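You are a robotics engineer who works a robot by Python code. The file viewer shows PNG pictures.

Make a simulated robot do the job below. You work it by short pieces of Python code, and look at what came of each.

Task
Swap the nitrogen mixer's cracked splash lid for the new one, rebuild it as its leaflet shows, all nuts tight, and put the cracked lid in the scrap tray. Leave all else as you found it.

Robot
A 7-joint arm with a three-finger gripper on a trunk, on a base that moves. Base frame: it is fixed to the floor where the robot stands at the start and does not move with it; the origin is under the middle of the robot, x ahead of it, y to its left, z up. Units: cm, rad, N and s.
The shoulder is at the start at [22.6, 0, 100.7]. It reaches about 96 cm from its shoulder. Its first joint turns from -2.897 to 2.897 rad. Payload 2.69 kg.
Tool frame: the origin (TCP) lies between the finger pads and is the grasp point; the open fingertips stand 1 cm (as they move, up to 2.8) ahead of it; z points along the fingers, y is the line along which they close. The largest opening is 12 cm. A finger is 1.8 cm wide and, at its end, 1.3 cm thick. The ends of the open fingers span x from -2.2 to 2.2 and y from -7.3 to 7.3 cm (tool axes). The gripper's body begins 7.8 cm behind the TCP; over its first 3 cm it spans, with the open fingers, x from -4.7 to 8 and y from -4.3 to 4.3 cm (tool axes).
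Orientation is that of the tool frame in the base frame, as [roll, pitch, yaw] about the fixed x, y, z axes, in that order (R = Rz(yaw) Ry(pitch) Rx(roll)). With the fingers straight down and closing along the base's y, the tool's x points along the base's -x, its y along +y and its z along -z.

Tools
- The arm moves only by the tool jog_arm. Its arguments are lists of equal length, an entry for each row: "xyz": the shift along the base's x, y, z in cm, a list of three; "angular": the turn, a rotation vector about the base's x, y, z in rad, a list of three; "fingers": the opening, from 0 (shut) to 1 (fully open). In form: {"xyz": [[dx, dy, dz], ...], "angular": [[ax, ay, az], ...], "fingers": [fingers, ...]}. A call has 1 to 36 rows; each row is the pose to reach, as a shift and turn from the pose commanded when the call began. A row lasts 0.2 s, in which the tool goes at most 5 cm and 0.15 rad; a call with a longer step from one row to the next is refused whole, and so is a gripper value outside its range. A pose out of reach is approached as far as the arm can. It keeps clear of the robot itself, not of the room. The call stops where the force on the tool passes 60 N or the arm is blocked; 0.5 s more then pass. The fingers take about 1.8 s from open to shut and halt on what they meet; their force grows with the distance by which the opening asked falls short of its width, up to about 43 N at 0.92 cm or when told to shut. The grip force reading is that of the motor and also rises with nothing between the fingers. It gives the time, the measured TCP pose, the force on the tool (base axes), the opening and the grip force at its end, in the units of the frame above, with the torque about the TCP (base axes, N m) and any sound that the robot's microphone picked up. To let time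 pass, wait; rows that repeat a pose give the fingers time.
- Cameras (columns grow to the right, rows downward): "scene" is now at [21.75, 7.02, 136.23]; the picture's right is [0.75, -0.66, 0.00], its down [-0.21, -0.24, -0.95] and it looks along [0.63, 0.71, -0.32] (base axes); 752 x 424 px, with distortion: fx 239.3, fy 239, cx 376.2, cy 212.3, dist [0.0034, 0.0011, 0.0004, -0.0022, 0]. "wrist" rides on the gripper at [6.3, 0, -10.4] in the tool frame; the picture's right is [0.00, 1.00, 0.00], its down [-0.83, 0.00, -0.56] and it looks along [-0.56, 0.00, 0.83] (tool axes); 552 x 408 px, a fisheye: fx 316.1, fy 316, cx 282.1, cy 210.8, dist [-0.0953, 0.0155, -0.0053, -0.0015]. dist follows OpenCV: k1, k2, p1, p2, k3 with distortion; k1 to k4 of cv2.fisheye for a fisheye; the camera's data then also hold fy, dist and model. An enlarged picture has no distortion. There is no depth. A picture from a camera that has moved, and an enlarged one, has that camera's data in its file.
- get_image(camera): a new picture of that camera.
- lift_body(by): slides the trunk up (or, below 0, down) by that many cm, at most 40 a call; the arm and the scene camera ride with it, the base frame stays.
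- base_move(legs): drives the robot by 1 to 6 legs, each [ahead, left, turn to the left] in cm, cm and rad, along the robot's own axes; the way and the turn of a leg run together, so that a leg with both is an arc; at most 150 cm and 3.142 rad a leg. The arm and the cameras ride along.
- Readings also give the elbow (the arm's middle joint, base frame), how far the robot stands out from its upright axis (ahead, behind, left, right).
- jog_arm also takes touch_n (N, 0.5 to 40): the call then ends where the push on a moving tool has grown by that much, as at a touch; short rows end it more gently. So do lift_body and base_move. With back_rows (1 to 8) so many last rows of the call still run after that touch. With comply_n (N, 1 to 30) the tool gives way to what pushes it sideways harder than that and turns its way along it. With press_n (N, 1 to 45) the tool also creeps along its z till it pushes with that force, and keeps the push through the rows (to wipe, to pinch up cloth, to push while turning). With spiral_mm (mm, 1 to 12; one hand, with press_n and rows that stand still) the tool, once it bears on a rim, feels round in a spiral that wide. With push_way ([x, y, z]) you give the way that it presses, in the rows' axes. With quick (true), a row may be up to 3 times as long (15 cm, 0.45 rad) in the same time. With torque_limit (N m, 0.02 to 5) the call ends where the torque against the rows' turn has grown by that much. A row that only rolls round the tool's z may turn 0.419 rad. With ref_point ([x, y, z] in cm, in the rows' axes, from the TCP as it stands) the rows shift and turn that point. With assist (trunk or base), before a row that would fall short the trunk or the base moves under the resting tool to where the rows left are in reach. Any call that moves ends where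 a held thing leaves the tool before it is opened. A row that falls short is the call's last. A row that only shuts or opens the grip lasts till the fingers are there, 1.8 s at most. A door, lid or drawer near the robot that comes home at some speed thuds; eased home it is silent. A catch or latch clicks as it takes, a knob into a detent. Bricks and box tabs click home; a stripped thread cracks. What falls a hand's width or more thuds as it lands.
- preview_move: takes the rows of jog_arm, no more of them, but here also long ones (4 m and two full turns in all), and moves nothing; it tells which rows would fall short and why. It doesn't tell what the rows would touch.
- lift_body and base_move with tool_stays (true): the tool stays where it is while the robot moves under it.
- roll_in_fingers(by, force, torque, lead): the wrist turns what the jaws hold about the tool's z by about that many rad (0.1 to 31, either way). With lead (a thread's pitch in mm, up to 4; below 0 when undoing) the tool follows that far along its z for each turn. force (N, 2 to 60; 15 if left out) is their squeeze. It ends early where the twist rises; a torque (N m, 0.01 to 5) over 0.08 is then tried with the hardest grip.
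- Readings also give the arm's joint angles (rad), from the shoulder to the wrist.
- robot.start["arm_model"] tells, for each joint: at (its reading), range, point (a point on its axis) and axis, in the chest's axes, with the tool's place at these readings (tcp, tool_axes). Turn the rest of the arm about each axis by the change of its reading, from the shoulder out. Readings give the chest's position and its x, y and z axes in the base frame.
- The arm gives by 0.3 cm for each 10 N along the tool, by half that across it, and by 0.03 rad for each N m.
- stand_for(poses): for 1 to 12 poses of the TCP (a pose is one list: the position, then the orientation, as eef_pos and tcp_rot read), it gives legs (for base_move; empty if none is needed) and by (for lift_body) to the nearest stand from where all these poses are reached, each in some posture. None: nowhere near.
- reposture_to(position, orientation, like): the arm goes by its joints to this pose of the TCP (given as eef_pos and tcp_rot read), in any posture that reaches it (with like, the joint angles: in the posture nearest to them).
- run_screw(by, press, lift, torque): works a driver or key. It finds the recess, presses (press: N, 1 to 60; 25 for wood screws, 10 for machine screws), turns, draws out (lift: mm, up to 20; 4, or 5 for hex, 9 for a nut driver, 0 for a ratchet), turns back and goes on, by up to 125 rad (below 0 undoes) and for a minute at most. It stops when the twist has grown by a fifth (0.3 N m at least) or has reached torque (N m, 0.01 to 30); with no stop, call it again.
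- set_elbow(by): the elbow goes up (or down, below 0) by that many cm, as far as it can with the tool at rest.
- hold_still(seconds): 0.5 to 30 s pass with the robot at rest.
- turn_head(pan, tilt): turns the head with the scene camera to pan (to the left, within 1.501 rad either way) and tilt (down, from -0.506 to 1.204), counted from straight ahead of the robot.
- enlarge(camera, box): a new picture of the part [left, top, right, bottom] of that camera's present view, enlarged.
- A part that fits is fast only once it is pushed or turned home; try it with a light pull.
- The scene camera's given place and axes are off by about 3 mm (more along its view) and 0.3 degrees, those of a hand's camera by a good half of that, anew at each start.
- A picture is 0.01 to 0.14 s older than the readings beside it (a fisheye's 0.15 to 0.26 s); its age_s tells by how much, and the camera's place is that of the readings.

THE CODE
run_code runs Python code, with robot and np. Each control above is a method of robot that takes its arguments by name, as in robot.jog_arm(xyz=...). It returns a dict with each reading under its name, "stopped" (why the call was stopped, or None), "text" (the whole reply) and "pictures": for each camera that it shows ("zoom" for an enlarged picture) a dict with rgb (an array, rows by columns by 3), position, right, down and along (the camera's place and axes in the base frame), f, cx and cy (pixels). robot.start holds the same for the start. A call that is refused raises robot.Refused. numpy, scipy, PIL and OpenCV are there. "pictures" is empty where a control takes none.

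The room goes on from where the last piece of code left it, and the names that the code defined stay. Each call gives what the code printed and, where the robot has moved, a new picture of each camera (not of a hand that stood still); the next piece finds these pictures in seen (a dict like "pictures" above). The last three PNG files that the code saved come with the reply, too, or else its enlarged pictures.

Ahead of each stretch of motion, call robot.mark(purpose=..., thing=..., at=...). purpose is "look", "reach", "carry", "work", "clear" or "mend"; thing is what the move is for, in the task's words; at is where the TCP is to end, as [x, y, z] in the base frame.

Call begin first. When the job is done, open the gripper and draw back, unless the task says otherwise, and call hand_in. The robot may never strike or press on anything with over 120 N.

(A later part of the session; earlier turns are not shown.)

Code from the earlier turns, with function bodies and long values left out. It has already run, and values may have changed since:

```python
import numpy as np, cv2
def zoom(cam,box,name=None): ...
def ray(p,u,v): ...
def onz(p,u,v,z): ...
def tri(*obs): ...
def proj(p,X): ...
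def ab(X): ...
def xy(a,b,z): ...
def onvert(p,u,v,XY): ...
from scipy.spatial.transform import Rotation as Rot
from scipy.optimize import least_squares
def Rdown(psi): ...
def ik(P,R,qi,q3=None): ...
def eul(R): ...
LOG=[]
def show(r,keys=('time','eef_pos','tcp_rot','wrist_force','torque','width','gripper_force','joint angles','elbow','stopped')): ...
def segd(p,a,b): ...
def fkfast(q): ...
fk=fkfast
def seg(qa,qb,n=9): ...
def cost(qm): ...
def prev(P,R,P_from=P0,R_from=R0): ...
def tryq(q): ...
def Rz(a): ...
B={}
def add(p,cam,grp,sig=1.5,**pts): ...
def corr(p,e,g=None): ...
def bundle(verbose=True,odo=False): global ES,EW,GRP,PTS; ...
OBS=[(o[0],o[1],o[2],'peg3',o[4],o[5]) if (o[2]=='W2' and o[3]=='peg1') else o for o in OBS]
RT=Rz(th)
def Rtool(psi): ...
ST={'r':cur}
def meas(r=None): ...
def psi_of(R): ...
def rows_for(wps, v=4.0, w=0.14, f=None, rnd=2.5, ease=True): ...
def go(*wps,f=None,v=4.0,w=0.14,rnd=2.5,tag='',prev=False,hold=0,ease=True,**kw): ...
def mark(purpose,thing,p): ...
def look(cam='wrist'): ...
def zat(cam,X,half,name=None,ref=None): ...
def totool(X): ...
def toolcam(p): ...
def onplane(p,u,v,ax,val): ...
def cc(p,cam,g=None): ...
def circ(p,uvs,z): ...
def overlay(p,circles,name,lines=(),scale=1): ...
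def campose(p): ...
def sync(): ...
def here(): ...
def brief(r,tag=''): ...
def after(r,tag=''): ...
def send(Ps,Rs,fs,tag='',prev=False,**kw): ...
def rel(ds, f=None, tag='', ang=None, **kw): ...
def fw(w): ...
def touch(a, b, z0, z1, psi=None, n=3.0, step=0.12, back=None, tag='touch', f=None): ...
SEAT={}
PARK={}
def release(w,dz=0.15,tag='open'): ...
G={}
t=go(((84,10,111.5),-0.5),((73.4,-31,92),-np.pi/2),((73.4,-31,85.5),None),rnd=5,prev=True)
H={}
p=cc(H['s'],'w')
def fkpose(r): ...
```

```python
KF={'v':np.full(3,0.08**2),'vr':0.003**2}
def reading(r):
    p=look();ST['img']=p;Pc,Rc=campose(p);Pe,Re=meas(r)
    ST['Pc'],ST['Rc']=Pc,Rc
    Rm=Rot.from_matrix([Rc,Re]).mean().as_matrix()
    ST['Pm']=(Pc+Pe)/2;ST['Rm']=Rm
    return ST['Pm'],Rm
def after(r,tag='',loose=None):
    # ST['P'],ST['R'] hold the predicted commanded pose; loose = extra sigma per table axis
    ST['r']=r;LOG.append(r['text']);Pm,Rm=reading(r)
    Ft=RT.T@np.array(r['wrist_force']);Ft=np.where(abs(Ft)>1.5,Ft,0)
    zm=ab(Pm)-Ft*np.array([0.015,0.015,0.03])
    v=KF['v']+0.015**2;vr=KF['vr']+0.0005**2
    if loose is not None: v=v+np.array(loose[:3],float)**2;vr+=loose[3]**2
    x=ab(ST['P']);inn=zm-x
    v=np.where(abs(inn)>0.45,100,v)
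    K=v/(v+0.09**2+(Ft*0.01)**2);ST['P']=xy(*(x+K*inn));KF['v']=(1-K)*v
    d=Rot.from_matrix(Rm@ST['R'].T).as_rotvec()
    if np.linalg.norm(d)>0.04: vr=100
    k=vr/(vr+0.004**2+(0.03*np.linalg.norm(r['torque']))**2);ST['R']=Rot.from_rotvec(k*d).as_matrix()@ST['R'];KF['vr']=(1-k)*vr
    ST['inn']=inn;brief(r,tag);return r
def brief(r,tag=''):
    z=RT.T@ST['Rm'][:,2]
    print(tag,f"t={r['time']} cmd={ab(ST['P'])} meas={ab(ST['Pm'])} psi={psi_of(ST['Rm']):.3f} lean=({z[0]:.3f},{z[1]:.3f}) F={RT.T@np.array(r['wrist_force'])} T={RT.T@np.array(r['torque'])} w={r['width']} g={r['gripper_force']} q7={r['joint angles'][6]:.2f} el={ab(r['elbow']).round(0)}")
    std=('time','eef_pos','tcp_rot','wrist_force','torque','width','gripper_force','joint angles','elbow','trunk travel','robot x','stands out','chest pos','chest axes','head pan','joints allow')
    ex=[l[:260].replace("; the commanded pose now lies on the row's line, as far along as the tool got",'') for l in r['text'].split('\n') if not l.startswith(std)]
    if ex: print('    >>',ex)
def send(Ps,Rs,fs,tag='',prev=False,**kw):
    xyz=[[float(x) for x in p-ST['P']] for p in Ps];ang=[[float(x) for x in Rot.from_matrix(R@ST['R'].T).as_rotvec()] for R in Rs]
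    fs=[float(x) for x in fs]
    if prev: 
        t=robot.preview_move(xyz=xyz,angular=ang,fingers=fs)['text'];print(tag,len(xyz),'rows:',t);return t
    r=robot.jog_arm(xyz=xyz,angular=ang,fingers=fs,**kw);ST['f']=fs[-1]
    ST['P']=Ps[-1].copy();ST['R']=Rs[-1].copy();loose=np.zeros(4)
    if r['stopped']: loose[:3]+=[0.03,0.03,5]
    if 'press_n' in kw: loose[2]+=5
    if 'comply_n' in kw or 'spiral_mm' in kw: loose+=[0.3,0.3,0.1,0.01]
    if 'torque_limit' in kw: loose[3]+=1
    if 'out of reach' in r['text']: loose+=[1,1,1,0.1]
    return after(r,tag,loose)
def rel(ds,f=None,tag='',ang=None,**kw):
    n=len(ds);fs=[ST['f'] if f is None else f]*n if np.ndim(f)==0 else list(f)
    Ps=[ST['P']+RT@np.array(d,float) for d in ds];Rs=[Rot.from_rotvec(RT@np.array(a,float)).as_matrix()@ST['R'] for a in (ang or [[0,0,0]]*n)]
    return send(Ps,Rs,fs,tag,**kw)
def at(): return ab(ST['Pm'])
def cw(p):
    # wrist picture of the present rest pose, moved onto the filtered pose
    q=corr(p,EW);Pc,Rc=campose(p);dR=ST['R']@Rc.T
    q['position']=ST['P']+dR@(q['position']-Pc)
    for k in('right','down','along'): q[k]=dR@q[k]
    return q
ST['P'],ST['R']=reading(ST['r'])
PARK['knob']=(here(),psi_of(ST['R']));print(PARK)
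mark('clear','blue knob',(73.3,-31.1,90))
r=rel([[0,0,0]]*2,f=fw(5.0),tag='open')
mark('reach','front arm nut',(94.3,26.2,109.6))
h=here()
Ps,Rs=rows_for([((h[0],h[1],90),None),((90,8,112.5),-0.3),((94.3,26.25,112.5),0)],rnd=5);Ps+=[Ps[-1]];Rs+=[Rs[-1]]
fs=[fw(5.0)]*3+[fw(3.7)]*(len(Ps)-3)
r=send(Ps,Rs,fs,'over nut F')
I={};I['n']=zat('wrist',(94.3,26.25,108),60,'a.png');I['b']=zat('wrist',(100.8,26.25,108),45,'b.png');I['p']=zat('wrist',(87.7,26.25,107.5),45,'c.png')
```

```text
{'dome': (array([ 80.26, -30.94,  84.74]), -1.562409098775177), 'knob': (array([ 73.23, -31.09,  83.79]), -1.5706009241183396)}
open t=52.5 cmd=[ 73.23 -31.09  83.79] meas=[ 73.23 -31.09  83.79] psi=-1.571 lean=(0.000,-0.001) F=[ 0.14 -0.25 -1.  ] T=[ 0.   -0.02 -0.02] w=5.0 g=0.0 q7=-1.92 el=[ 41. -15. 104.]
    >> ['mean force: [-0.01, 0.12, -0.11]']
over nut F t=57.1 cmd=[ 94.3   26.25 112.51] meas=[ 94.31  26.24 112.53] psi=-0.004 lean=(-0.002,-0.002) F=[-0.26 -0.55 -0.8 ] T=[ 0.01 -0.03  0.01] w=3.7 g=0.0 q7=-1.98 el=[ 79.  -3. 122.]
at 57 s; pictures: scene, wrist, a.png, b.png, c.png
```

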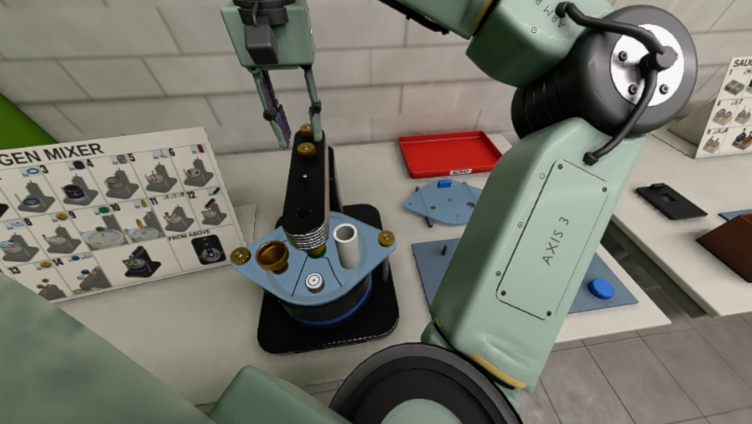

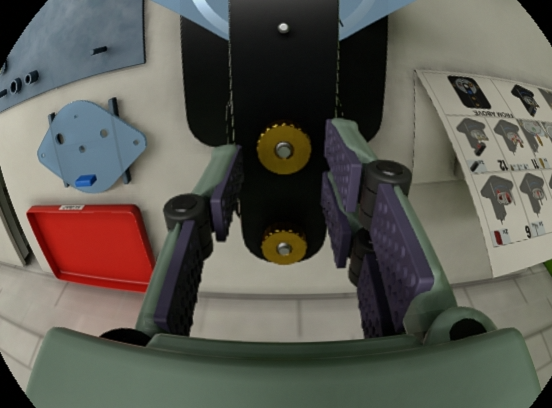

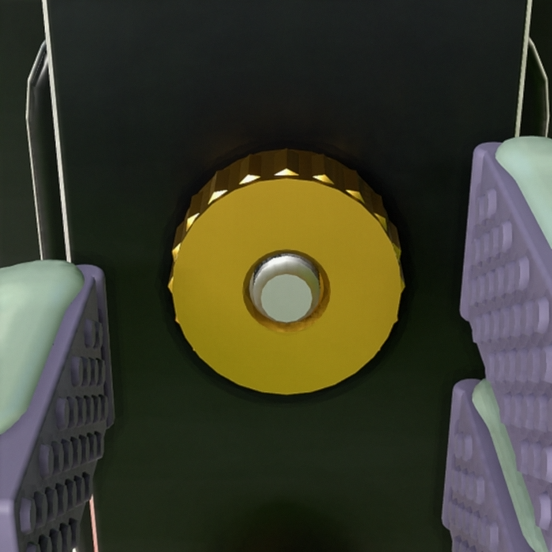

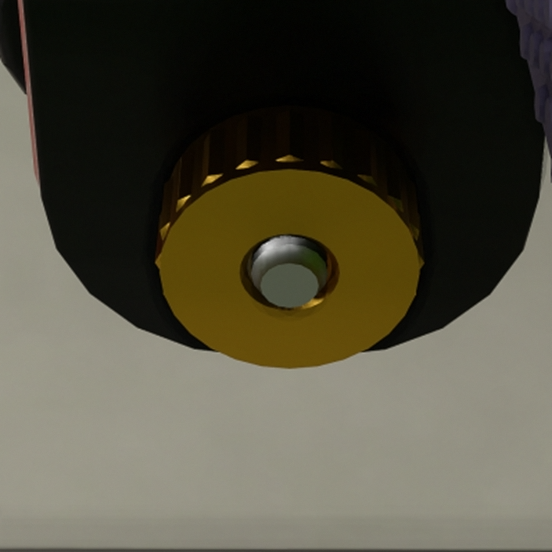

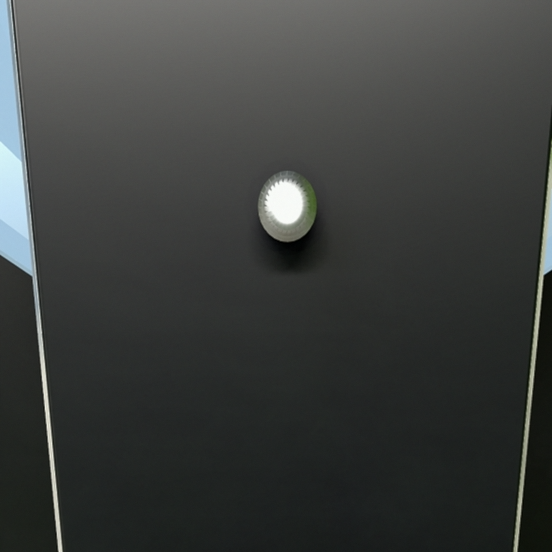

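```python
def bundle(verbose=True,odo=True,only=None):
    global ES,EW,PTS,GRP
    names=sorted({o[3] for o in OBS});grps=sorted({o[2] for o in OBS});gc={o[2]:o[1] for o in OBS}
    names=[n for n in names if len({o[2] for o in OBS if o[3]==n})>1]
    obs=[o for o in OBS if o[3] in names]
    X0=np.array([PTS[n] if n in PTS else tri(*[(o[0],*o[4]) for o in obs if o[3]==n])[0] for n in names])
    ng=len(grps)
    pos=np.array([o[0]['position'] for o in obs],float);Ms=[]
    for o in obs:
        M=np.array([o[0]['right'],o[0]['down'],o[0]['along']],float).T;U,_,Vt=np.linalg.svd(M);Ms.append(U@Vt)
    Ms=np.array(Ms);xn=np.array([(lambda d:d[:2]/d[2])(Ms[i].T@ray(o[0],*o[4])[1]) for i,o in enumerate(obs)])
    wt=np.array([o[0]['f']/o[5] for o in obs]);gi=np.array([grps.index(o[2]) for o in obs]);ni=np.array([names.index(o[3]) for o in obs]);ci=np.array([0 if o[1]=='s' else 1 for o in obs])
    sg=np.array([(np.array([.04]*3+[.001]*3) if gc[g]=='s' else np.array([.09]*3+[.0025]*3)) if g not in('A','A2','W2') else np.array([.4]*3+[.008]*3) for g in grps])
    def unpack(x): return x[:6],x[6:12],x[12:12+6*ng].reshape(-1,6),x[12+6*ng:].reshape(-1,3)
    def f(x):
        es,ew,G,X=unpack(x);e=np.array([es,ew])[ci]
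        P=pos+np.einsum('nij,nj->ni',Ms,e[:,:3])+G[gi,:3]
        M=Rot.from_rotvec(G[gi,3:]).as_matrix()@Ms@Rot.from_rotvec(e[:,3:]).as_matrix()
        c=np.einsum('nji,nj->ni',M,X[ni]-P)
        return np.r_[((c[:,:2]/c[:,2:]-xn)*wt[:,None]).ravel(),es/[.25,.25,.4,.005,.005,.005],ew/[.15,.15,.22,.003,.003,.003],(G/sg).ravel()]
    s=least_squares(f,np.r_[np.zeros(12+6*ng),X0.ravel()],x_scale='jac')
    ES,EW,G,X=unpack(s.x);PTS=dict(zip(names,X));GRP=dict(zip(grps,G))
    sd=np.sqrt(np.diag(np.linalg.inv(s.jac.T@s.jac)))
    print('cost',round(2*s.cost,1),'n',len(obs))
    with np.printoptions(precision=4): print('EW',EW,sd[6:12])
    if verbose:
        for i,n in enumerate(names):
            if only is None or n in only: print(n,ab(PTS[n]),sd[12+6*ng+3*i:][:3],np.array([np.linalg.norm(s.fun[2*j:2*j+2])*o[5] for j,o in enumerate(obs) if o[3]==n]).round(1))
add(I['n'],'w','I',sig=2,nF=(287,298));add(I['b'],'w','I',sig=2,nB=(289,286));add(I['p'],'w','I',sig=3,pin=(287,206))
bundle()
p=cw(I['n']);zs=ab(PTS['nF'])[2]
print(ab(onz(p,287,298,zs)),circ(p,[(174,290),(401,290),(287,179),(287,394)],zs-0.25),ab(onz(cw(I['b']),289,286,zs)))
# where the finger gap's middle lies in the picture
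pt=corr(toolcam(I['n']),EW)
print(onplane(pt,104,272,2,2.78),onplane(pt,473,148,2,2.78),onplane(pt,453,384,2,2.78),onplane(pt,461,316,2,2.78),onplane(pt,115,422,2,2.78))
```

```text
cost 60.0 n 97
EW [-0.1191  0.0409 -0.1323 -0.002  -0.0004 -0.0009] [0.0864 0.1083 0.1565 0.002  0.002  0.0021]
fun [ 78.75  31.73 101.46] [0.1  0.12 0.21] [1.2 2.2 1.2]
hC [102.88  -7.78  82.16] [0.18 0.11 0.27] [0.2 0.4 0.4 0.4]
hF [100.65  -2.17  82.18] [0.16 0.11 0.27] [0.5 1.1 0.2 0.8]
hL [102.84   3.77  82.19] [0.19 0.11 0.29] [0.4 0.6 0.5]
hR [102.92 -19.29  82.05] [0.2  0.14 0.28] [0.7 1.3 0.7]
hT [96.9  -7.79 82.08] [0.16 0.11 0.26] [0.5 0.6 1.2]
hU [100.33 -13.    82.11] [0.17 0.12 0.27] [1.3 0.7 0.2 0.4]
hole [ 81.13  26.19 106.67] [0.1  0.1  0.22] [0. 0.]
knob [ 87.69  26.22 108.47] [0.12 0.1  0.2 ] [0.8 1.8 2.3 1.1 0.6]
matFL [69.75  6.08 80.48] [0.1  0.09 0.25] [0.6 0.4]
nB [100.85  26.3  108.33] [0.21 0.13 0.23] [0.6 0.1 0.5 0.1 0.9 0.9]
nF [ 94.25  26.27 108.37] [0.14 0.11 0.21] [1.4 0.5 0.2 0.5 0.5 0.6 0.7]
nL [81.1  37.73 98.86] [0.11 0.15 0.22] [0.8 1.6 0.9]
nR [81.2  14.64 98.84] [0.09 0.08 0.2 ] [1.3 0.7 2.2 0.5]
peg1 [86.81 -0.83 84.69] [0.11 0.09 0.24] [0.3 0.5 0.1 0.6]
peg2 [74.29 -0.87 81.45] [0.09 0.09 0.24] [0.6 0.9 0.7 0.7]
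peg3 [74.3  -6.36 81.91] [0.09 0.1  0.23] [0.5 1.2 0.6 0.7 1.4]
pin [ 87.81  26.23 107.62] [0.11 0.1  0.22] [0.4 0.6]
s1 [ 86.89 -18.88  83.18] [0.12 0.11 0.23] [0.6 0.2 0.4 0.5 0.6]
s2 [ 86.94 -25.4   82.39] [0.13 0.12 0.23] [1.8 1.4 0.4 1.  2.1 0.5]
s3 [ 86.91 -30.95  84.12] [0.14 0.14 0.24] [1.  1.1 0.8 0.2 1.  0.9]
s4 [ 80.38 -30.91  81.88] [0.12 0.14 0.25] [1.1 0.8 1.  1.1 0.4]
therm [75.14 26.18 98.74] [0.09 0.1  0.21] [0.1 0.9 0.9]
tube [ 78.5   20.99 104.7 ] [0.08 0.08 0.2 ] [0.6 1.1 1.5 1.3]
[ 94.25  26.24 108.37] [ 94.27  26.24 108.12   2.71   0.01] [100.83  26.25 108.37]
[ 0.93 -1.95  2.78] [2.24 1.83 2.78] [-0.38  1.82  2.78] [0.43 1.85 2.78] [-0.86 -1.95  2.78]
at 57 s; pictures: none, as the robot has not moved
```

```python
r=go(((94.26,26.22,109.65),-1.0),v=2,tag='down')
mark('work','front arm nut',(94.26,26.22,110.5))
def roll(by,force,lead,torque=None,tag='roll'):
    kw=dict(by=by,force=force,lead=lead)
    if torque: kw['torque']=torque
    r=robot.roll_in_fingers(**kw)
    Pm,Rm=meas(r);ST['R']=Rm
    r=after(r,tag,loose=[0.1,0.1,5,1]);print(r['text'].split('\n')[-3:]);return r
r=roll(-6.3,25,-1.25,torque=0.9)
I['n2']=zat('scene',(94.3,26.25,108),30,'a.png');I['n3']=zat('wrist',(94.3,26.25,108),70,'b.png')
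```

```text
down t=59.2 cmd=[ 94.27  26.23 109.65] meas=[ 94.3   26.28 109.67] psi=-1.002 lean=(-0.003,-0.003) F=[ 0.81 -0.43  1.3 ] T=[ 0.03 -0.01  0.01] w=3.7 g=0.0 q7=-0.96 el=[ 79.  -4. 120.]
roll t=90.2 cmd=[ 94.29  26.12 109.76] meas=[ 94.3   26.04 109.76] psi=-0.986 lean=(-0.006,-0.005) F=[ 0.04 -0.22  0.8 ] T=[-0.01 -0.01  0.01] w=3.78 g=0.1 q7=-0.88 el=[ 82.  -3. 116.]
    >> ['mean force: [0.01, -0.33, 0.07]', 'fingers rolled: -6.301', 'strokes: 4']
['head pan, tilt: [0.45, 0.85]', 'fingers rolled: -6.301', 'strokes: 4']
at 90 s; pictures: scene, wrist, a.png, b.png
```

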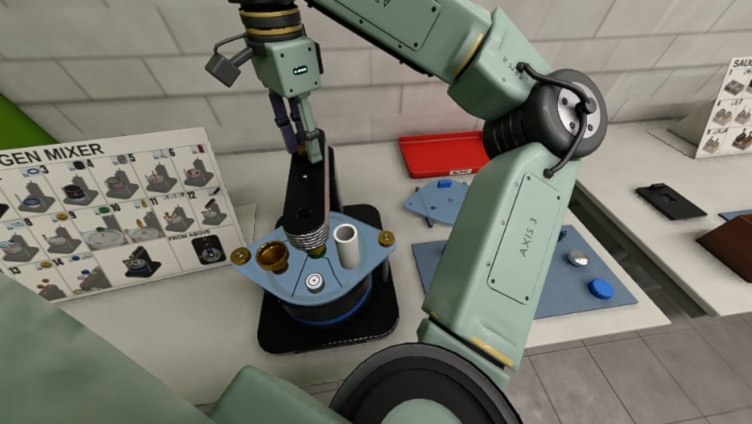

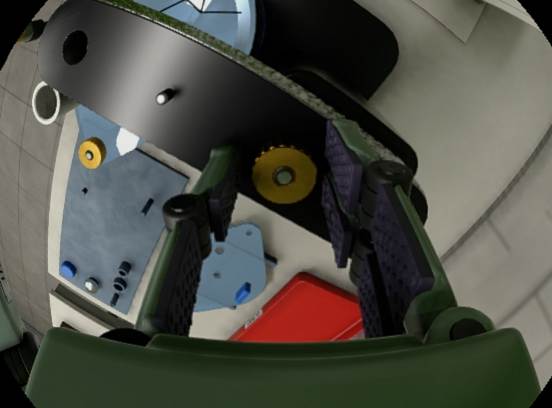

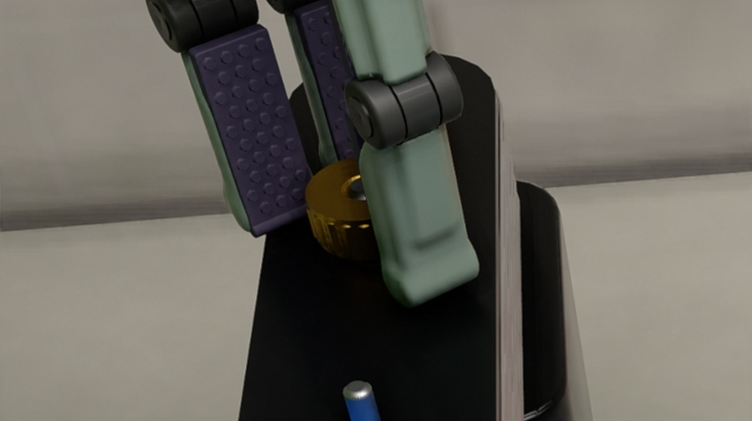

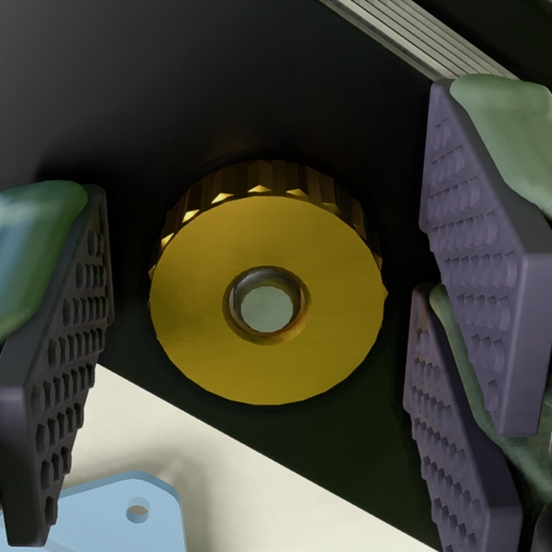

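```python
def nut_rise(p,stud_uv,rim,zs):
    S=ab(onz(p,*stud_uv,zs));best=None
    for z in np.arange(zs-0.6,zs+1.5,0.01):
        c=circ(p,rim,z);d=np.linalg.norm(c[:2]-S[:2])
        if best is None or d<best[0]: best=(d,c)
    return S,best
print(nut_rise(cc(I['n'],'w'),(287,298),[(174,290),(401,290),(287,179),(287,394)],108.37))
print(nut_rise(cw(I['n3']),(267,309.5),[(151,303),(384,303),(267,195.5),(267,405)],108.37))
```

```text
(array([ 94.25,  26.26, 108.37]), (np.float64(0.005872805602331438), array([ 94.25,  26.26, 108.18,   2.7 ,   0.01])))
(array([ 94.24,  26.13, 108.37]), (np.float64(0.004383393268270318), array([ 94.25,  26.13, 108.29,   2.73,   0.01])))
at 90 s; pictures: none, as the robot has not moved
```

```python
def spin(dpsi,dz=0.0,f=None,pre=None,post=(),step=0.41,tag='spin',dab=(0,0),prev=False,**kw):
    # dpsi>0: anticlockwise from above. pre: opening reached before the roll. post: (dz,f) rows after it
    ax=-ST['R'][:,2];n=max(1,int(np.ceil(abs(dpsi)/step)));f=ST['f'] if f is None else f
    xyz=[];ang=[];fs=[]
    if pre is not None: xyz.append([0,0,0]);ang.append([0,0,0]);fs.append(pre);f=pre
    for i in range(1,n+1):
        s=i/n;xyz.append(list(RT@np.array([dab[0]*s,dab[1]*s,dz*s])));ang.append(list(ax*dpsi*s));fs.append(f)
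    for z,ff in post:
        xyz.append(list(RT@np.array([dab[0],dab[1],dz+z])));ang.append(list(ax*dpsi));fs.append(f if ff is None else ff)
    L=lambda A_:[[float(x) for x in a] for a in A_]
    if prev: print(robot.preview_move(xyz=L(xyz),angular=L(ang),fingers=[float(x) for x in fs])['text']);return
    r=robot.jog_arm(xyz=L(xyz),angular=L(ang),fingers=[float(x) for x in fs],**kw);ST['f']=fs[-1]
    loose=np.zeros(4)
    if r['stopped'] or 'out of reach' in r['text']:
        ST['R']=Rtool(psi_of(meas(r)[1]));loose+=[0.03,0.03,0.1,0.003]
    else:
        ST['P']=ST['P']+np.array(xyz[-1]);ST['R']=Rot.from_rotvec(ang[-1]).as_matrix()@ST['R']
    if 'press_n' in kw: loose[2]+=5
    if 'comply_n' in kw: loose+=[0.2,0.2,0.1,0.02]
    return after(r,tag,loose)
ST['R']=Rtool(psi_of(ST['Rm']));ST['f']=fw(3.75)
def intool(p,uv,z): return onplane(corr(toolcam(p),EW),*uv,2,z)
print('stud in tool',intool(I['n3'],(267,309.5),109.76-108.37))
r=spin(-np.pi,tag='back')
I['n4']=zat('wrist',(94.25,26.15,108),70,'b.png')
```

```text
stud in tool [ 0.03 -0.02  1.39]
back t=92.3 cmd=[ 94.29  26.09 109.74] meas=[ 94.31  26.05 109.72] psi=2.157 lean=(0.009,0.005) F=[-0.5  -0.69  0.  ] T=[ 0.02 -0.01  0.02] w=3.78 g=0.1 q7=2.15 el=[ 78.  -4. 121.]
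at 92 s; pictures: scene, wrist, b.png
```

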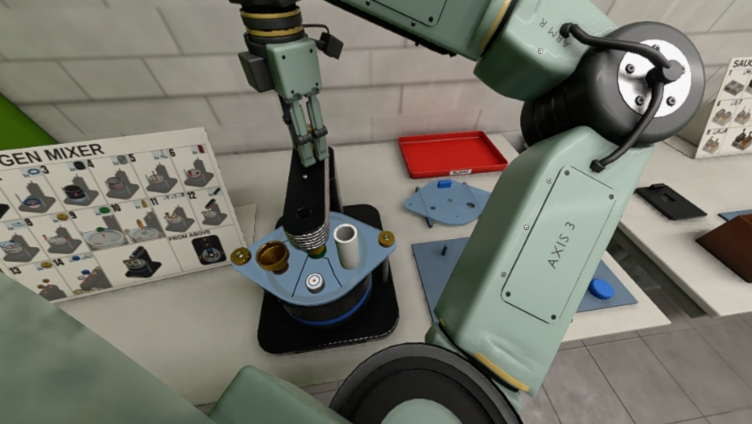

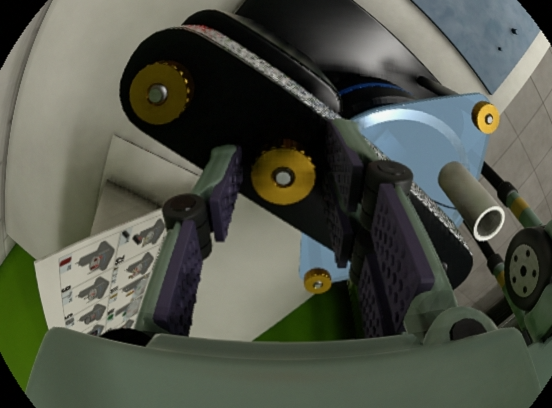

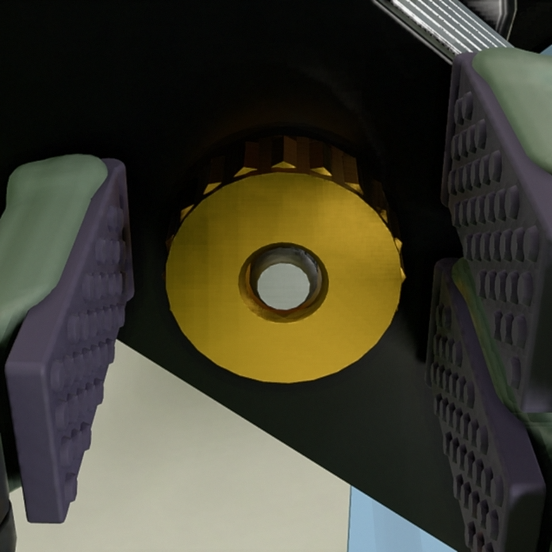

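```python
print('stud in tool',intool(I['n4'],(283,286.5),109.74-108.37))
r=spin(-0.65,tag='back')
r=spin(5.6,dz=0.11,pre=fw(2.3),post=[(0,None),(0,None)],tag='undo')
r=rel([[0,0,0.1],[0,0,0.2],[0,0,0.2],[0,0,0.2]],tag='pull')
I['n5']=zat('wrist',(94.25,26.15,108),70,'b.png')
```

```text
stud in tool [ 0.02 -0.08  1.37]
back t=93.2 cmd=[ 94.29  26.06 109.74] meas=[ 94.27  26.   109.74] psi=1.506 lean=(0.011,0.000) F=[0.54 0.06 0.1 ] T=[-0.01 -0.01  0.01] w=3.78 g=0.1 q7=2.78 el=[ 77.  -4. 122.]
undo t=97.1 cmd=[ 94.31  26.03 109.83] meas=[ 94.39  25.93 109.79] psi=0.829 lean=(0.008,0.003) F=[ 0.99 -0.9  -0.1 ] T=[-0.02 -0.01 -0.04] w=2.52 g=8.3 q7=-2.70 el=[ 82.  -4. 116.]
    >> ['mean force: [1.16, -1.04, 0.44]']
pull t=98.0 cmd=[ 94.32  26.02 110.02] meas=[ 94.34  25.94 109.82] psi=0.828 lean=(0.005,0.002) F=[-0.65 -2.31 -4.9 ] T=[-0.06  0.03 -0.01] w=2.52 g=8.0 q7=-2.69 el=[ 82.  -3. 116.]
    >> ['mean force: [-0.34, -2.25, -4.8]']
at 98 s; pictures: scene, wrist, b.png
```

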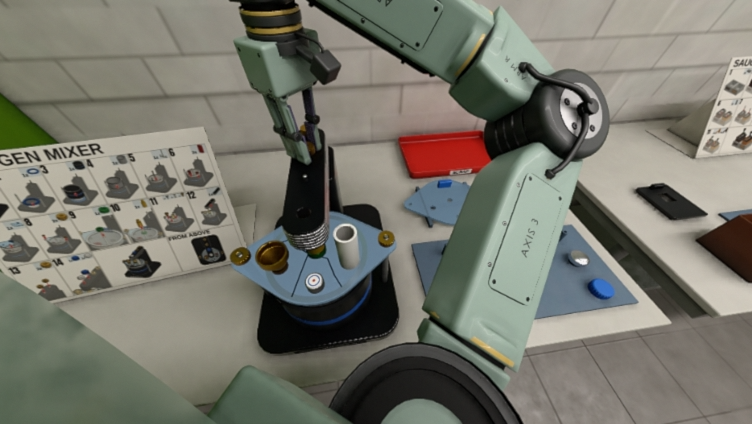

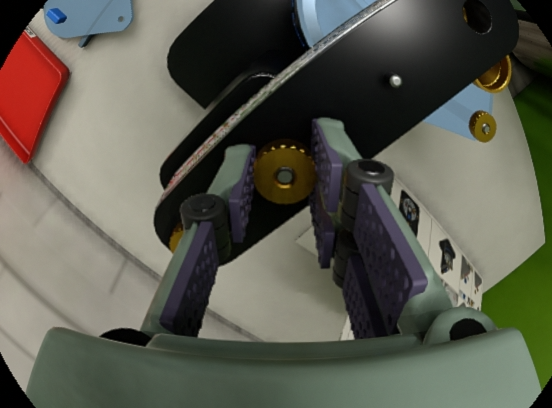

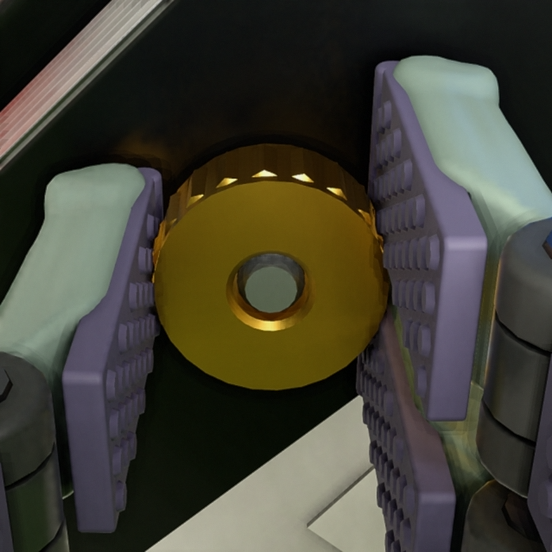

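```python
def meanF(r):
    m=r.get('mean force');return RT.T@np.array(m if m is not None else r['wrist_force'])
def wind_back(dz,q7=2.8,w=3.5):
    return spin(-(q7-ST['r']['joint angles'][6]),dz=dz,pre=fw(w),tag='back')
def undo_stroke(wg=2.25,L=5.6):
    r=spin(L,dz=0.02*L+0.1,pre=fw(wg),post=[(0.1,None),(0.1,None),(0.1,None)],tag='undo')
    return meanF(r)[2]>-2.0
turns=6.3+5.6
for i in range(3):
    wind_back(-0.2);free=undo_stroke();turns+=5.6
    if free: break
print(free,turns/6.283)
I['n5']=zat('wrist',(94.25,26.15,108.5),70,'b.png');I['n2']=zat('scene',(94.3,26.25,108),30,'a.png')
```

```text
back t=102.3 cmd=[ 94.32  26.01 109.8 ] meas=[ 94.31  25.99 109.73] psi=1.609 lean=(0.006,-0.000) F=[ 0.95 -0.68  0.3 ] T=[ 0.02  0.02 -0.03] w=3.49 g=0.1 q7=2.67 el=[ 77.  -4. 122.]
undo t=106.3 cmd=[ 94.34  26.01 110.11] meas=[ 94.43  25.96 109.94] psi=0.930 lean=(0.003,0.002) F=[-0.85 -1.94 -5.2 ] T=[-0.01  0.02  0.  ] w=2.54 g=8.1 q7=-2.81 el=[ 82.  -3. 116.]
    >> ['mean force: [-0.37, -2.65, -4.51]']
back t=110.5 cmd=[ 94.33  26.   109.93] meas=[ 94.33  25.97 110.01] psi=1.601 lean=(0.005,0.002) F=[ 0.3 -0.4  0.4] T=[ 0.04 -0.01  0.01] w=3.5 g=0.0 q7=2.69 el=[ 78.  -4. 122.]
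undo t=114.5 cmd=[ 94.33  26.   110.23] meas=[ 94.31  25.96 110.05] psi=0.926 lean=(0.004,-0.001) F=[ 1.68 -2.54 -4.2 ] T=[-0.03  0.03  0.02] w=2.53 g=9.0 q7=-2.80 el=[ 82.  -3. 117.]
    >> ['mean force: [1.99, -2.34, -4.19]']
back t=118.6 cmd=[ 94.31  26.01 110.01] meas=[ 94.26  26.05 109.88] psi=1.606 lean=(0.008,-0.001) F=[-0.14  0.25  0.  ] T=[-0.02 -0.01 -0.02] w=3.48 g=0.0 q7=2.68 el=[ 78.  -4. 121.]
undo t=122.5 cmd=[ 94.31  26.   110.32] meas=[ 94.31  25.95 110.31] psi=0.920 lean=(0.005,0.002) F=[-0.49 -0.28 -0.6 ] T=[-0.   -0.01 -0.01] w=2.48 g=7.6 q7=-2.79 el=[ 82.  -3. 116.]
    >> ['mean force: [-0.09, -0.04, -0.35]']
True 4.567881585229986
at 123 s; pictures: scene, wrist, b.png, a.png
```

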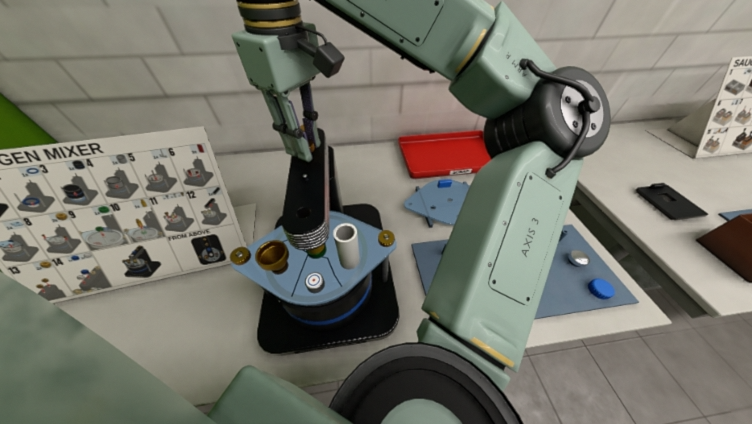

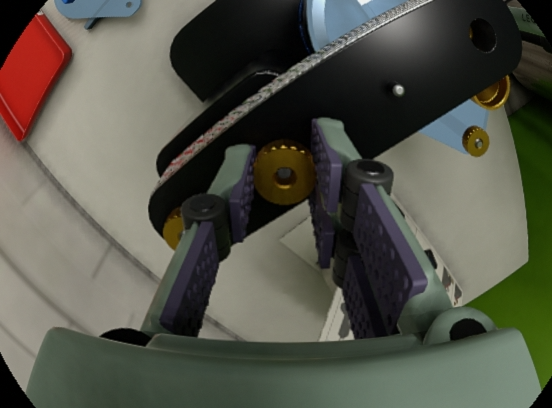

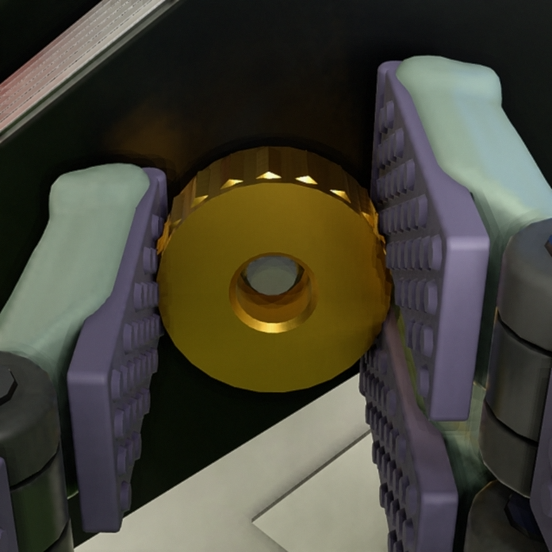

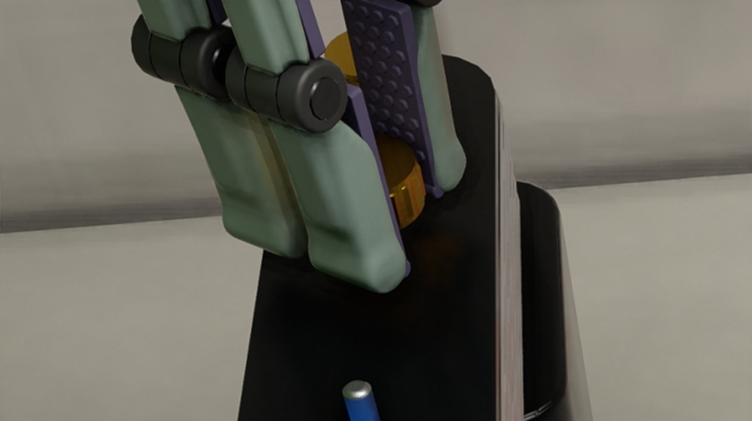

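```python
SEAT['nF']=(at(),psi_of(ST['Rm']))
mark('carry','front arm nut',(94.3,26,112.6))
r=rel([[0,0,z] for z in (0.4,0.9,1.4,1.9,2.3)],f=fw(2.05),touch_n=8,tag='lift')
J={};J['lid']=zoom('scene',[225,205,405,310]);J['mat']=zoom('scene',[398,168,506,232])
def shift(p0,p1,box):
    x0,y0,x1,y1=box;g=lambda p:cv2.cvtColor(p['rgb'],cv2.COLOR_RGB2GRAY).astype(np.float32)
    t=g(p0)[y0:y1,x0:x1];m=12;im=g(p1)[max(0,y0-m):y1+m,max(0,x0-m):x1+m]
    s=cv2.matchTemplate(im,t,cv2.TM_CCOEFF_NORMED);j,i=np.unravel_index(s.argmax(),s.shape)
    def sub(a,b,c): return 0.5*(a-c)/(a-2*b+c)
    di=sub(*s[j,i-1:i+2]) if 0<i<s.shape[1]-1 else 0;dj=sub(*s[j-1:j+2,i]) if 0<j<s.shape[0]-1 else 0
    return np.array([i+di-min(m,x0),j+dj-min(m,y0)]),round(float(s.max()),2)
def mixer_check(p1):
    for n,box,uv,z in [('nL',(30,160,125,240),(70,191),98.85),('nR',(620,95,700,170),(660,123),98.85),('therm',(330,262,415,355),(369,299),98.75),('base',(625,270,725,400),(660,308),82.5)]:
        d,c=shift(B['lid'],p1,box);print(n,d,c,ab(onz(p1,*(np.array(uv)+d),z))-ab(onz(B['lid'],*uv,z)))
mixer_check(J['lid']);print(J['lid']['position'],B['lid']['position'])
print('new lid',shift(B['new'],J['mat'],(60,200,150,270)))
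```

```text
lift t=123.9 cmd=[ 94.31  26.01 112.62] meas=[ 94.27  26.04 112.65] psi=0.920 lean=(0.005,0.004) F=[ 0.   0.  -0.3] T=[ 0.   -0.02 -0.03] w=2.48 g=16.0 q7=-2.84 el=[ 81.  -3. 119.]
nL [1.73 1.84] 0.98 [0.01 0.01 0.  ]
nR [-0.16  2.  ] 0.99 [0. 0. 0.]
therm [0.79 1.71] 0.99 [0.   0.01 0.  ]
base [-0.12  2.43] 1.0 [-0.07  0.02  0.  ]
[ 50.99  34.57 131.4 ] [ 51.    34.57 131.24]
new lid (array([-0.83,  2.11]), 0.97)
at 124 s; pictures: scene, wrist, 219_zoom.png, 220_zoom.png
```

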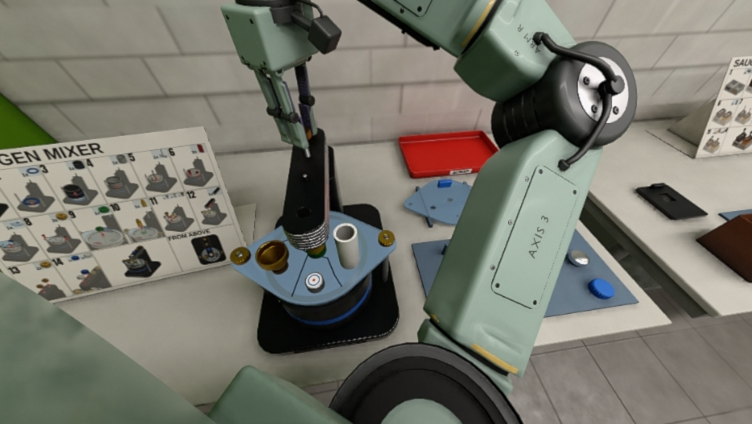

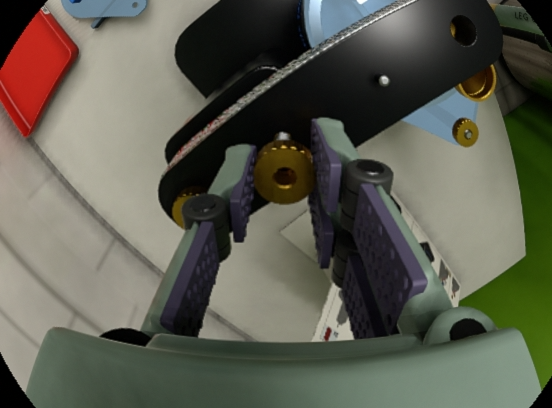

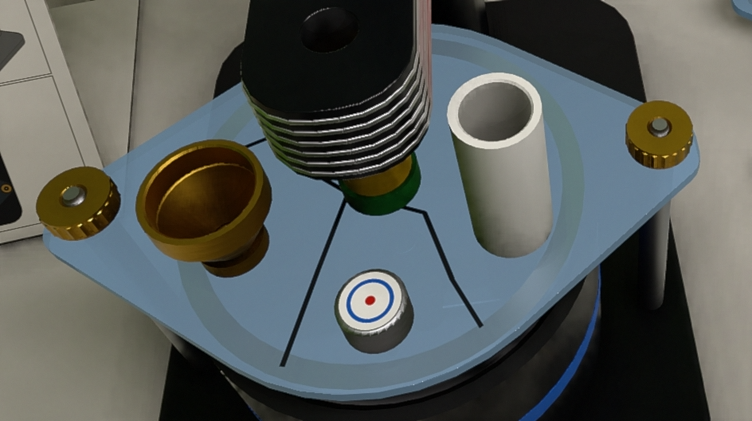

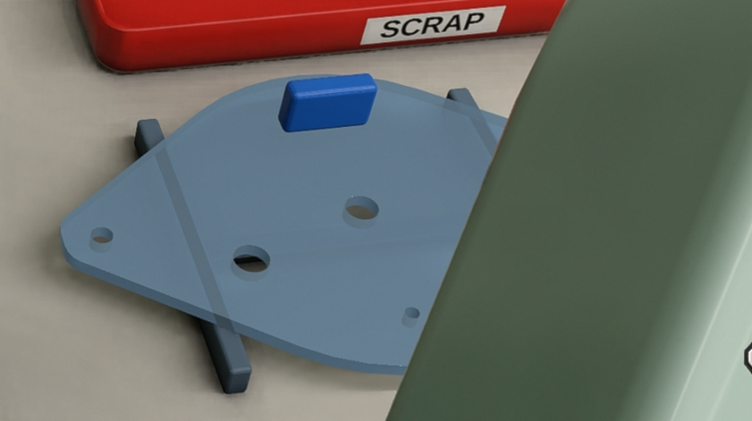

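```python
J['a']=zoom('wrist',[365,10,495,150]);J['b']=zoom('wrist',[165,110,325,240])
p=cw(J['a'])
overlay(p,[(*ab(PTS['pin']),0.6),(*ab(PTS['hole']),2.03),(*ab(PTS['nR']),0.6)],'a.png',scale=2)
overlay(cw(J['b']),[(*ab(PTS['nF']),0.6),(*ab(PTS['nB']),0.6)],'b.png',scale=2)
print(ab(ST['Pc']),ab(ST['r']['eef_pos']),fkpose(ST['r']))
```

```text
[ 94.29  26.07 112.65] [ 94.26  26.02 112.65] [ 94.26  26.06 112.59]
at 124 s; pictures: a.png, b.png
```

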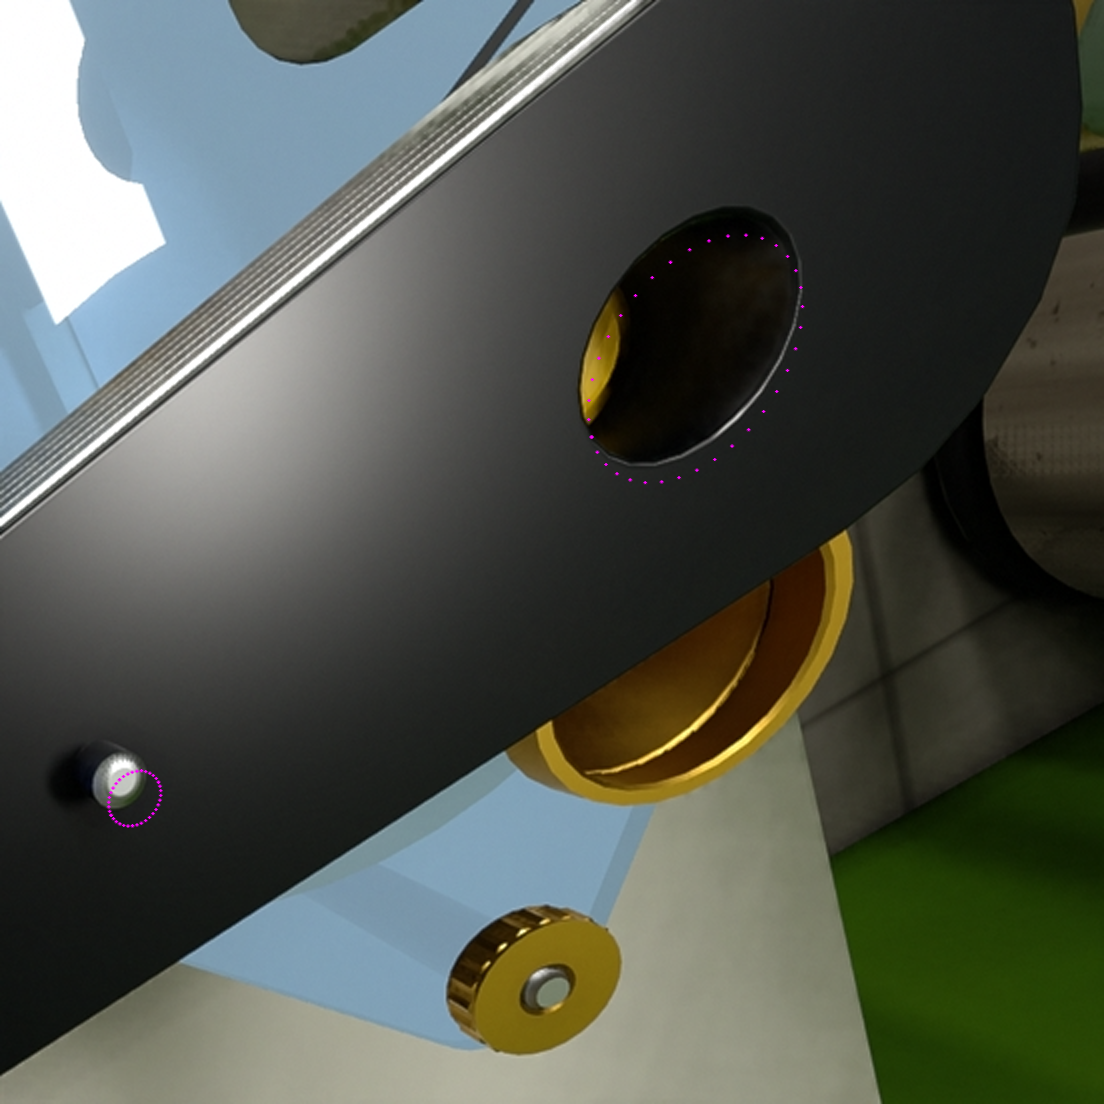

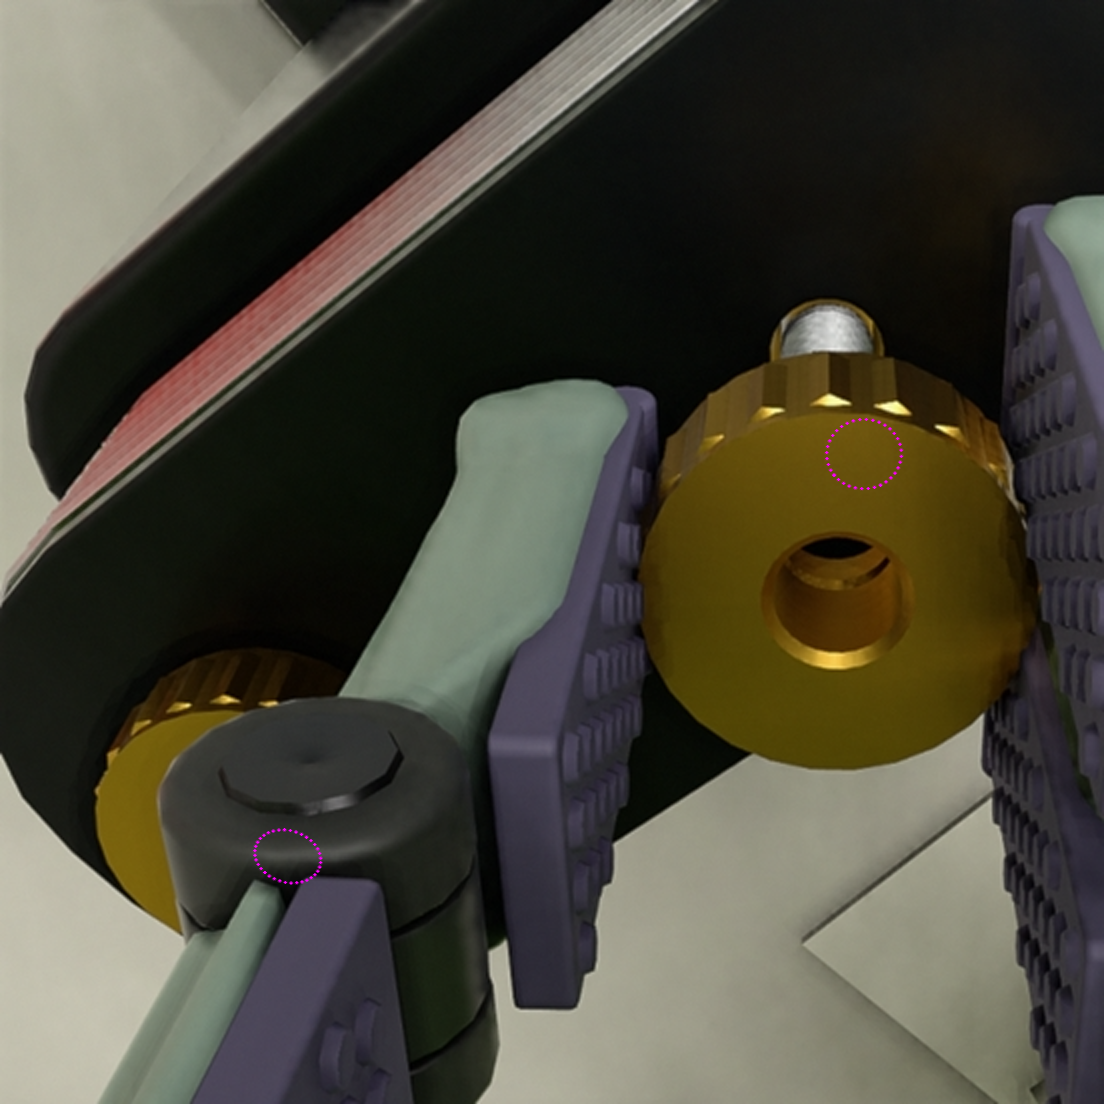

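```python
CO=np.array([0.028,-0.055,0])
def cw(p):
    q=corr(p,EW);Pc,Rc=campose(p);dR=ST['R']@Rc.T
    q['position']=ST['P']+dR@(q['position']-Pc)-ST['R']@CO
    for k in('right','down','along'): q[k]=dR@q[k]
    return q
def park_flat(name,thing,a,b,z,via,w_open,psi=-np.pi/2):
    mark('carry',thing,(a,b,z))
    go(*via,((a,b,z+7),psi),((a,b,z+1.3),None),rnd=5,tag='near')
    r=touch(a,b,z+0.55,z-0.7,n=2.5,step=0.15)
    assert r['stopped'] and abs(at()[2]-z)<0.5,'no touch where expected'
    PARK[name]=(at(),psi_of(ST['Rm']))
    mark('clear',thing,(a,b,z+6))
    rel([[0,0,0]],f=fw(w_open),tag='open')
park_flat('nF','front arm nut',73.3,-25.5,83.7,[((88,10,111.5),0)],3.7)
mark('reach','rear arm nut',(100.85,26.3,109.65))
h=here()
r=go(((h[0],h[1],90),None),((95,8,112.3),-2.6),((100.85,26.3,112.3),-np.pi),rnd=5,tag='over nut B',hold=1)
K={};K['n']=zat('wrist',(100.85,26.3,108),60,'a.png');K['f']=zat('wrist',(94.25,26.3,107.5),50,'b.png')
```

```text
near t=128.6 cmd=[ 73.3  -25.51  85.01] meas=[ 73.32 -25.58  85.06] psi=-1.572 lean=(-0.004,-0.004) F=[-0.26  0.18 -0.5 ] T=[-0.02 -0.02  0.02] w=2.48 g=15.6 q7=-1.78 el=[ 39. -14. 106.]
touch t=130.6 cmd=[ 73.31 -25.49  83.8 ] meas=[ 73.35 -25.48  83.8 ] psi=-1.571 lean=(-0.005,-0.004) F=[0.18 0.26 0.7 ] T=[-0.02 -0.03  0.01] w=2.48 g=15.7 q7=-1.78 el=[ 39. -14. 106.]
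    >> ['stopped in row 8: the force on the tool changed by as much as was asked']
open t=131.4 cmd=[ 73.31 -25.47  83.76] meas=[ 73.3  -25.37  83.71] psi=-1.570 lean=(-0.004,-0.004) F=[-0.36  0.2  -0.1 ] T=[0.01 0.01 0.03] w=3.73 g=0.1 q7=-1.78 el=[ 39. -14. 106.]
    >> ['mean force: [0.17, 0.32, 0.31]']
over nut B t=136.0 cmd=[100.85  26.33 112.32] meas=[100.86  26.46 112.35] psi=-3.140 lean=(-0.004,0.002) F=[-0.13 -0.48  0.3 ] T=[-0.04  0.01  0.01] w=3.73 g=0.1 q7=1.00 el=[ 81.   0. 121.]
at 136 s; pictures: scene, wrist, a.png, b.png
```

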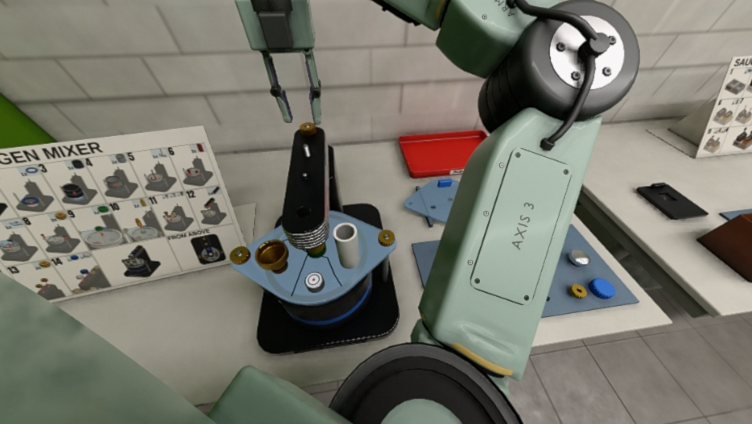

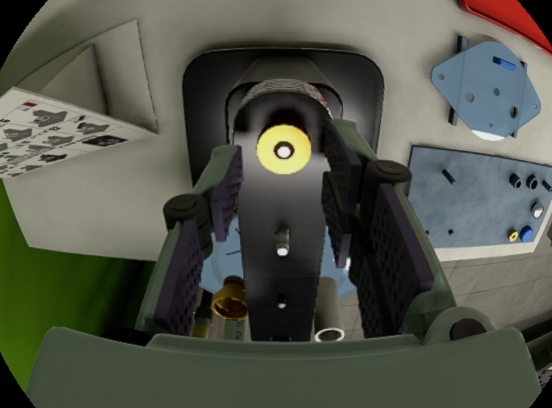

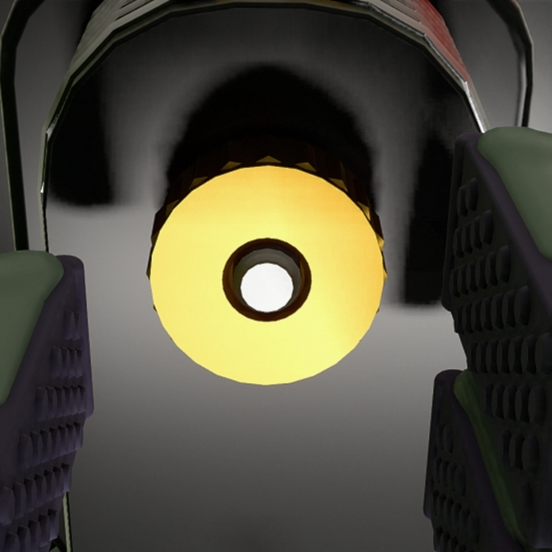

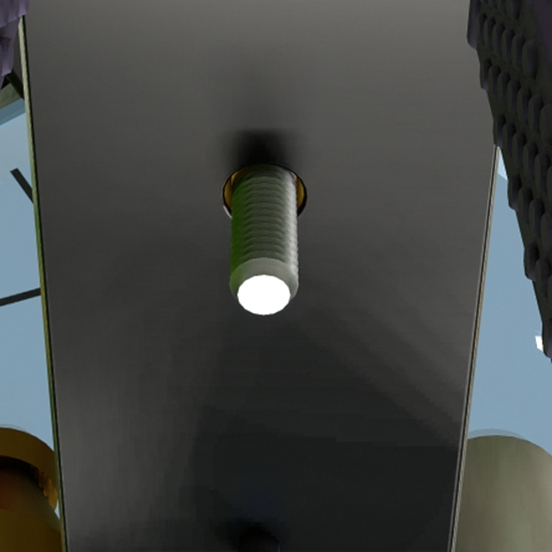

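```python
add(K['n'],'w','K',sig=2,nB=(266,288));add(K['f'],'w','K',sig=2,nF=(264,294.5))
bundle(only=('nB','nF','pin','hole','nL','nR'))
S=ab(onz(cw(K['n']),266,288,108.35));print(S,ab(onz(cw(K['f']),264,294.5,108.35)),here())
h=here()
r=spin(-(2.8-ST['r']['joint angles'][6]),dz=109.65-h[2],dab=S[:2]-h[:2],step=0.26,post=[(0,None)],tag='down')
K['n2']=zat('wrist',(100.85,26.3,108),70,'a.png')
```

```text
cost 63.7 n 99
EW [-0.0348  0.06   -0.1175 -0.0018  0.0001 -0.0019] [0.0559 0.0991 0.147  0.002  0.0019 0.0019]
hole [ 81.16  26.28 106.61] [0.08 0.07 0.21] [0. 0.]
nB [100.94  26.39 108.28] [0.07 0.06 0.18] [0.7 0.2 0.7 0.3 1.2 0.8 1.3]
nF [ 94.33  26.37 108.3 ] [0.07 0.06 0.18] [1.4 0.4 0.1 0.5 0.7 0.7 0.9 1.6]
nL [81.12 37.84 98.78] [0.1  0.12 0.2 ] [0.8 1.6 0.9]
nR [81.25 14.69 98.77] [0.07 0.06 0.18] [1.4 0.7 2.3 0.5]
pin [ 87.87  26.33 107.56] [0.08 0.06 0.2 ] [0.4 0.7]
[100.94  26.22 108.35] [ 94.4   26.27 108.35] [100.85  26.33 112.32]
Traceback (most recent call last):
  File "code65", line 5, in <module>
    r=spin(-(2.8-ST['r']['joint angles'][6]),dz=109.65-h[2],dab=S[:2]-h[:2],step=0.26,post=[(0,None)],tag='down')
  File "code59", line 13, in spin
    r=robot.jog_arm(xyz=L(xyz),angular=L(ang),fingers=[float(x) for x in fs],**kw);ST['f']=fs[-1]
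Refused: row 1 steps farther than a row can; nothing moved
at 136 s; pictures: scene, wrist
```

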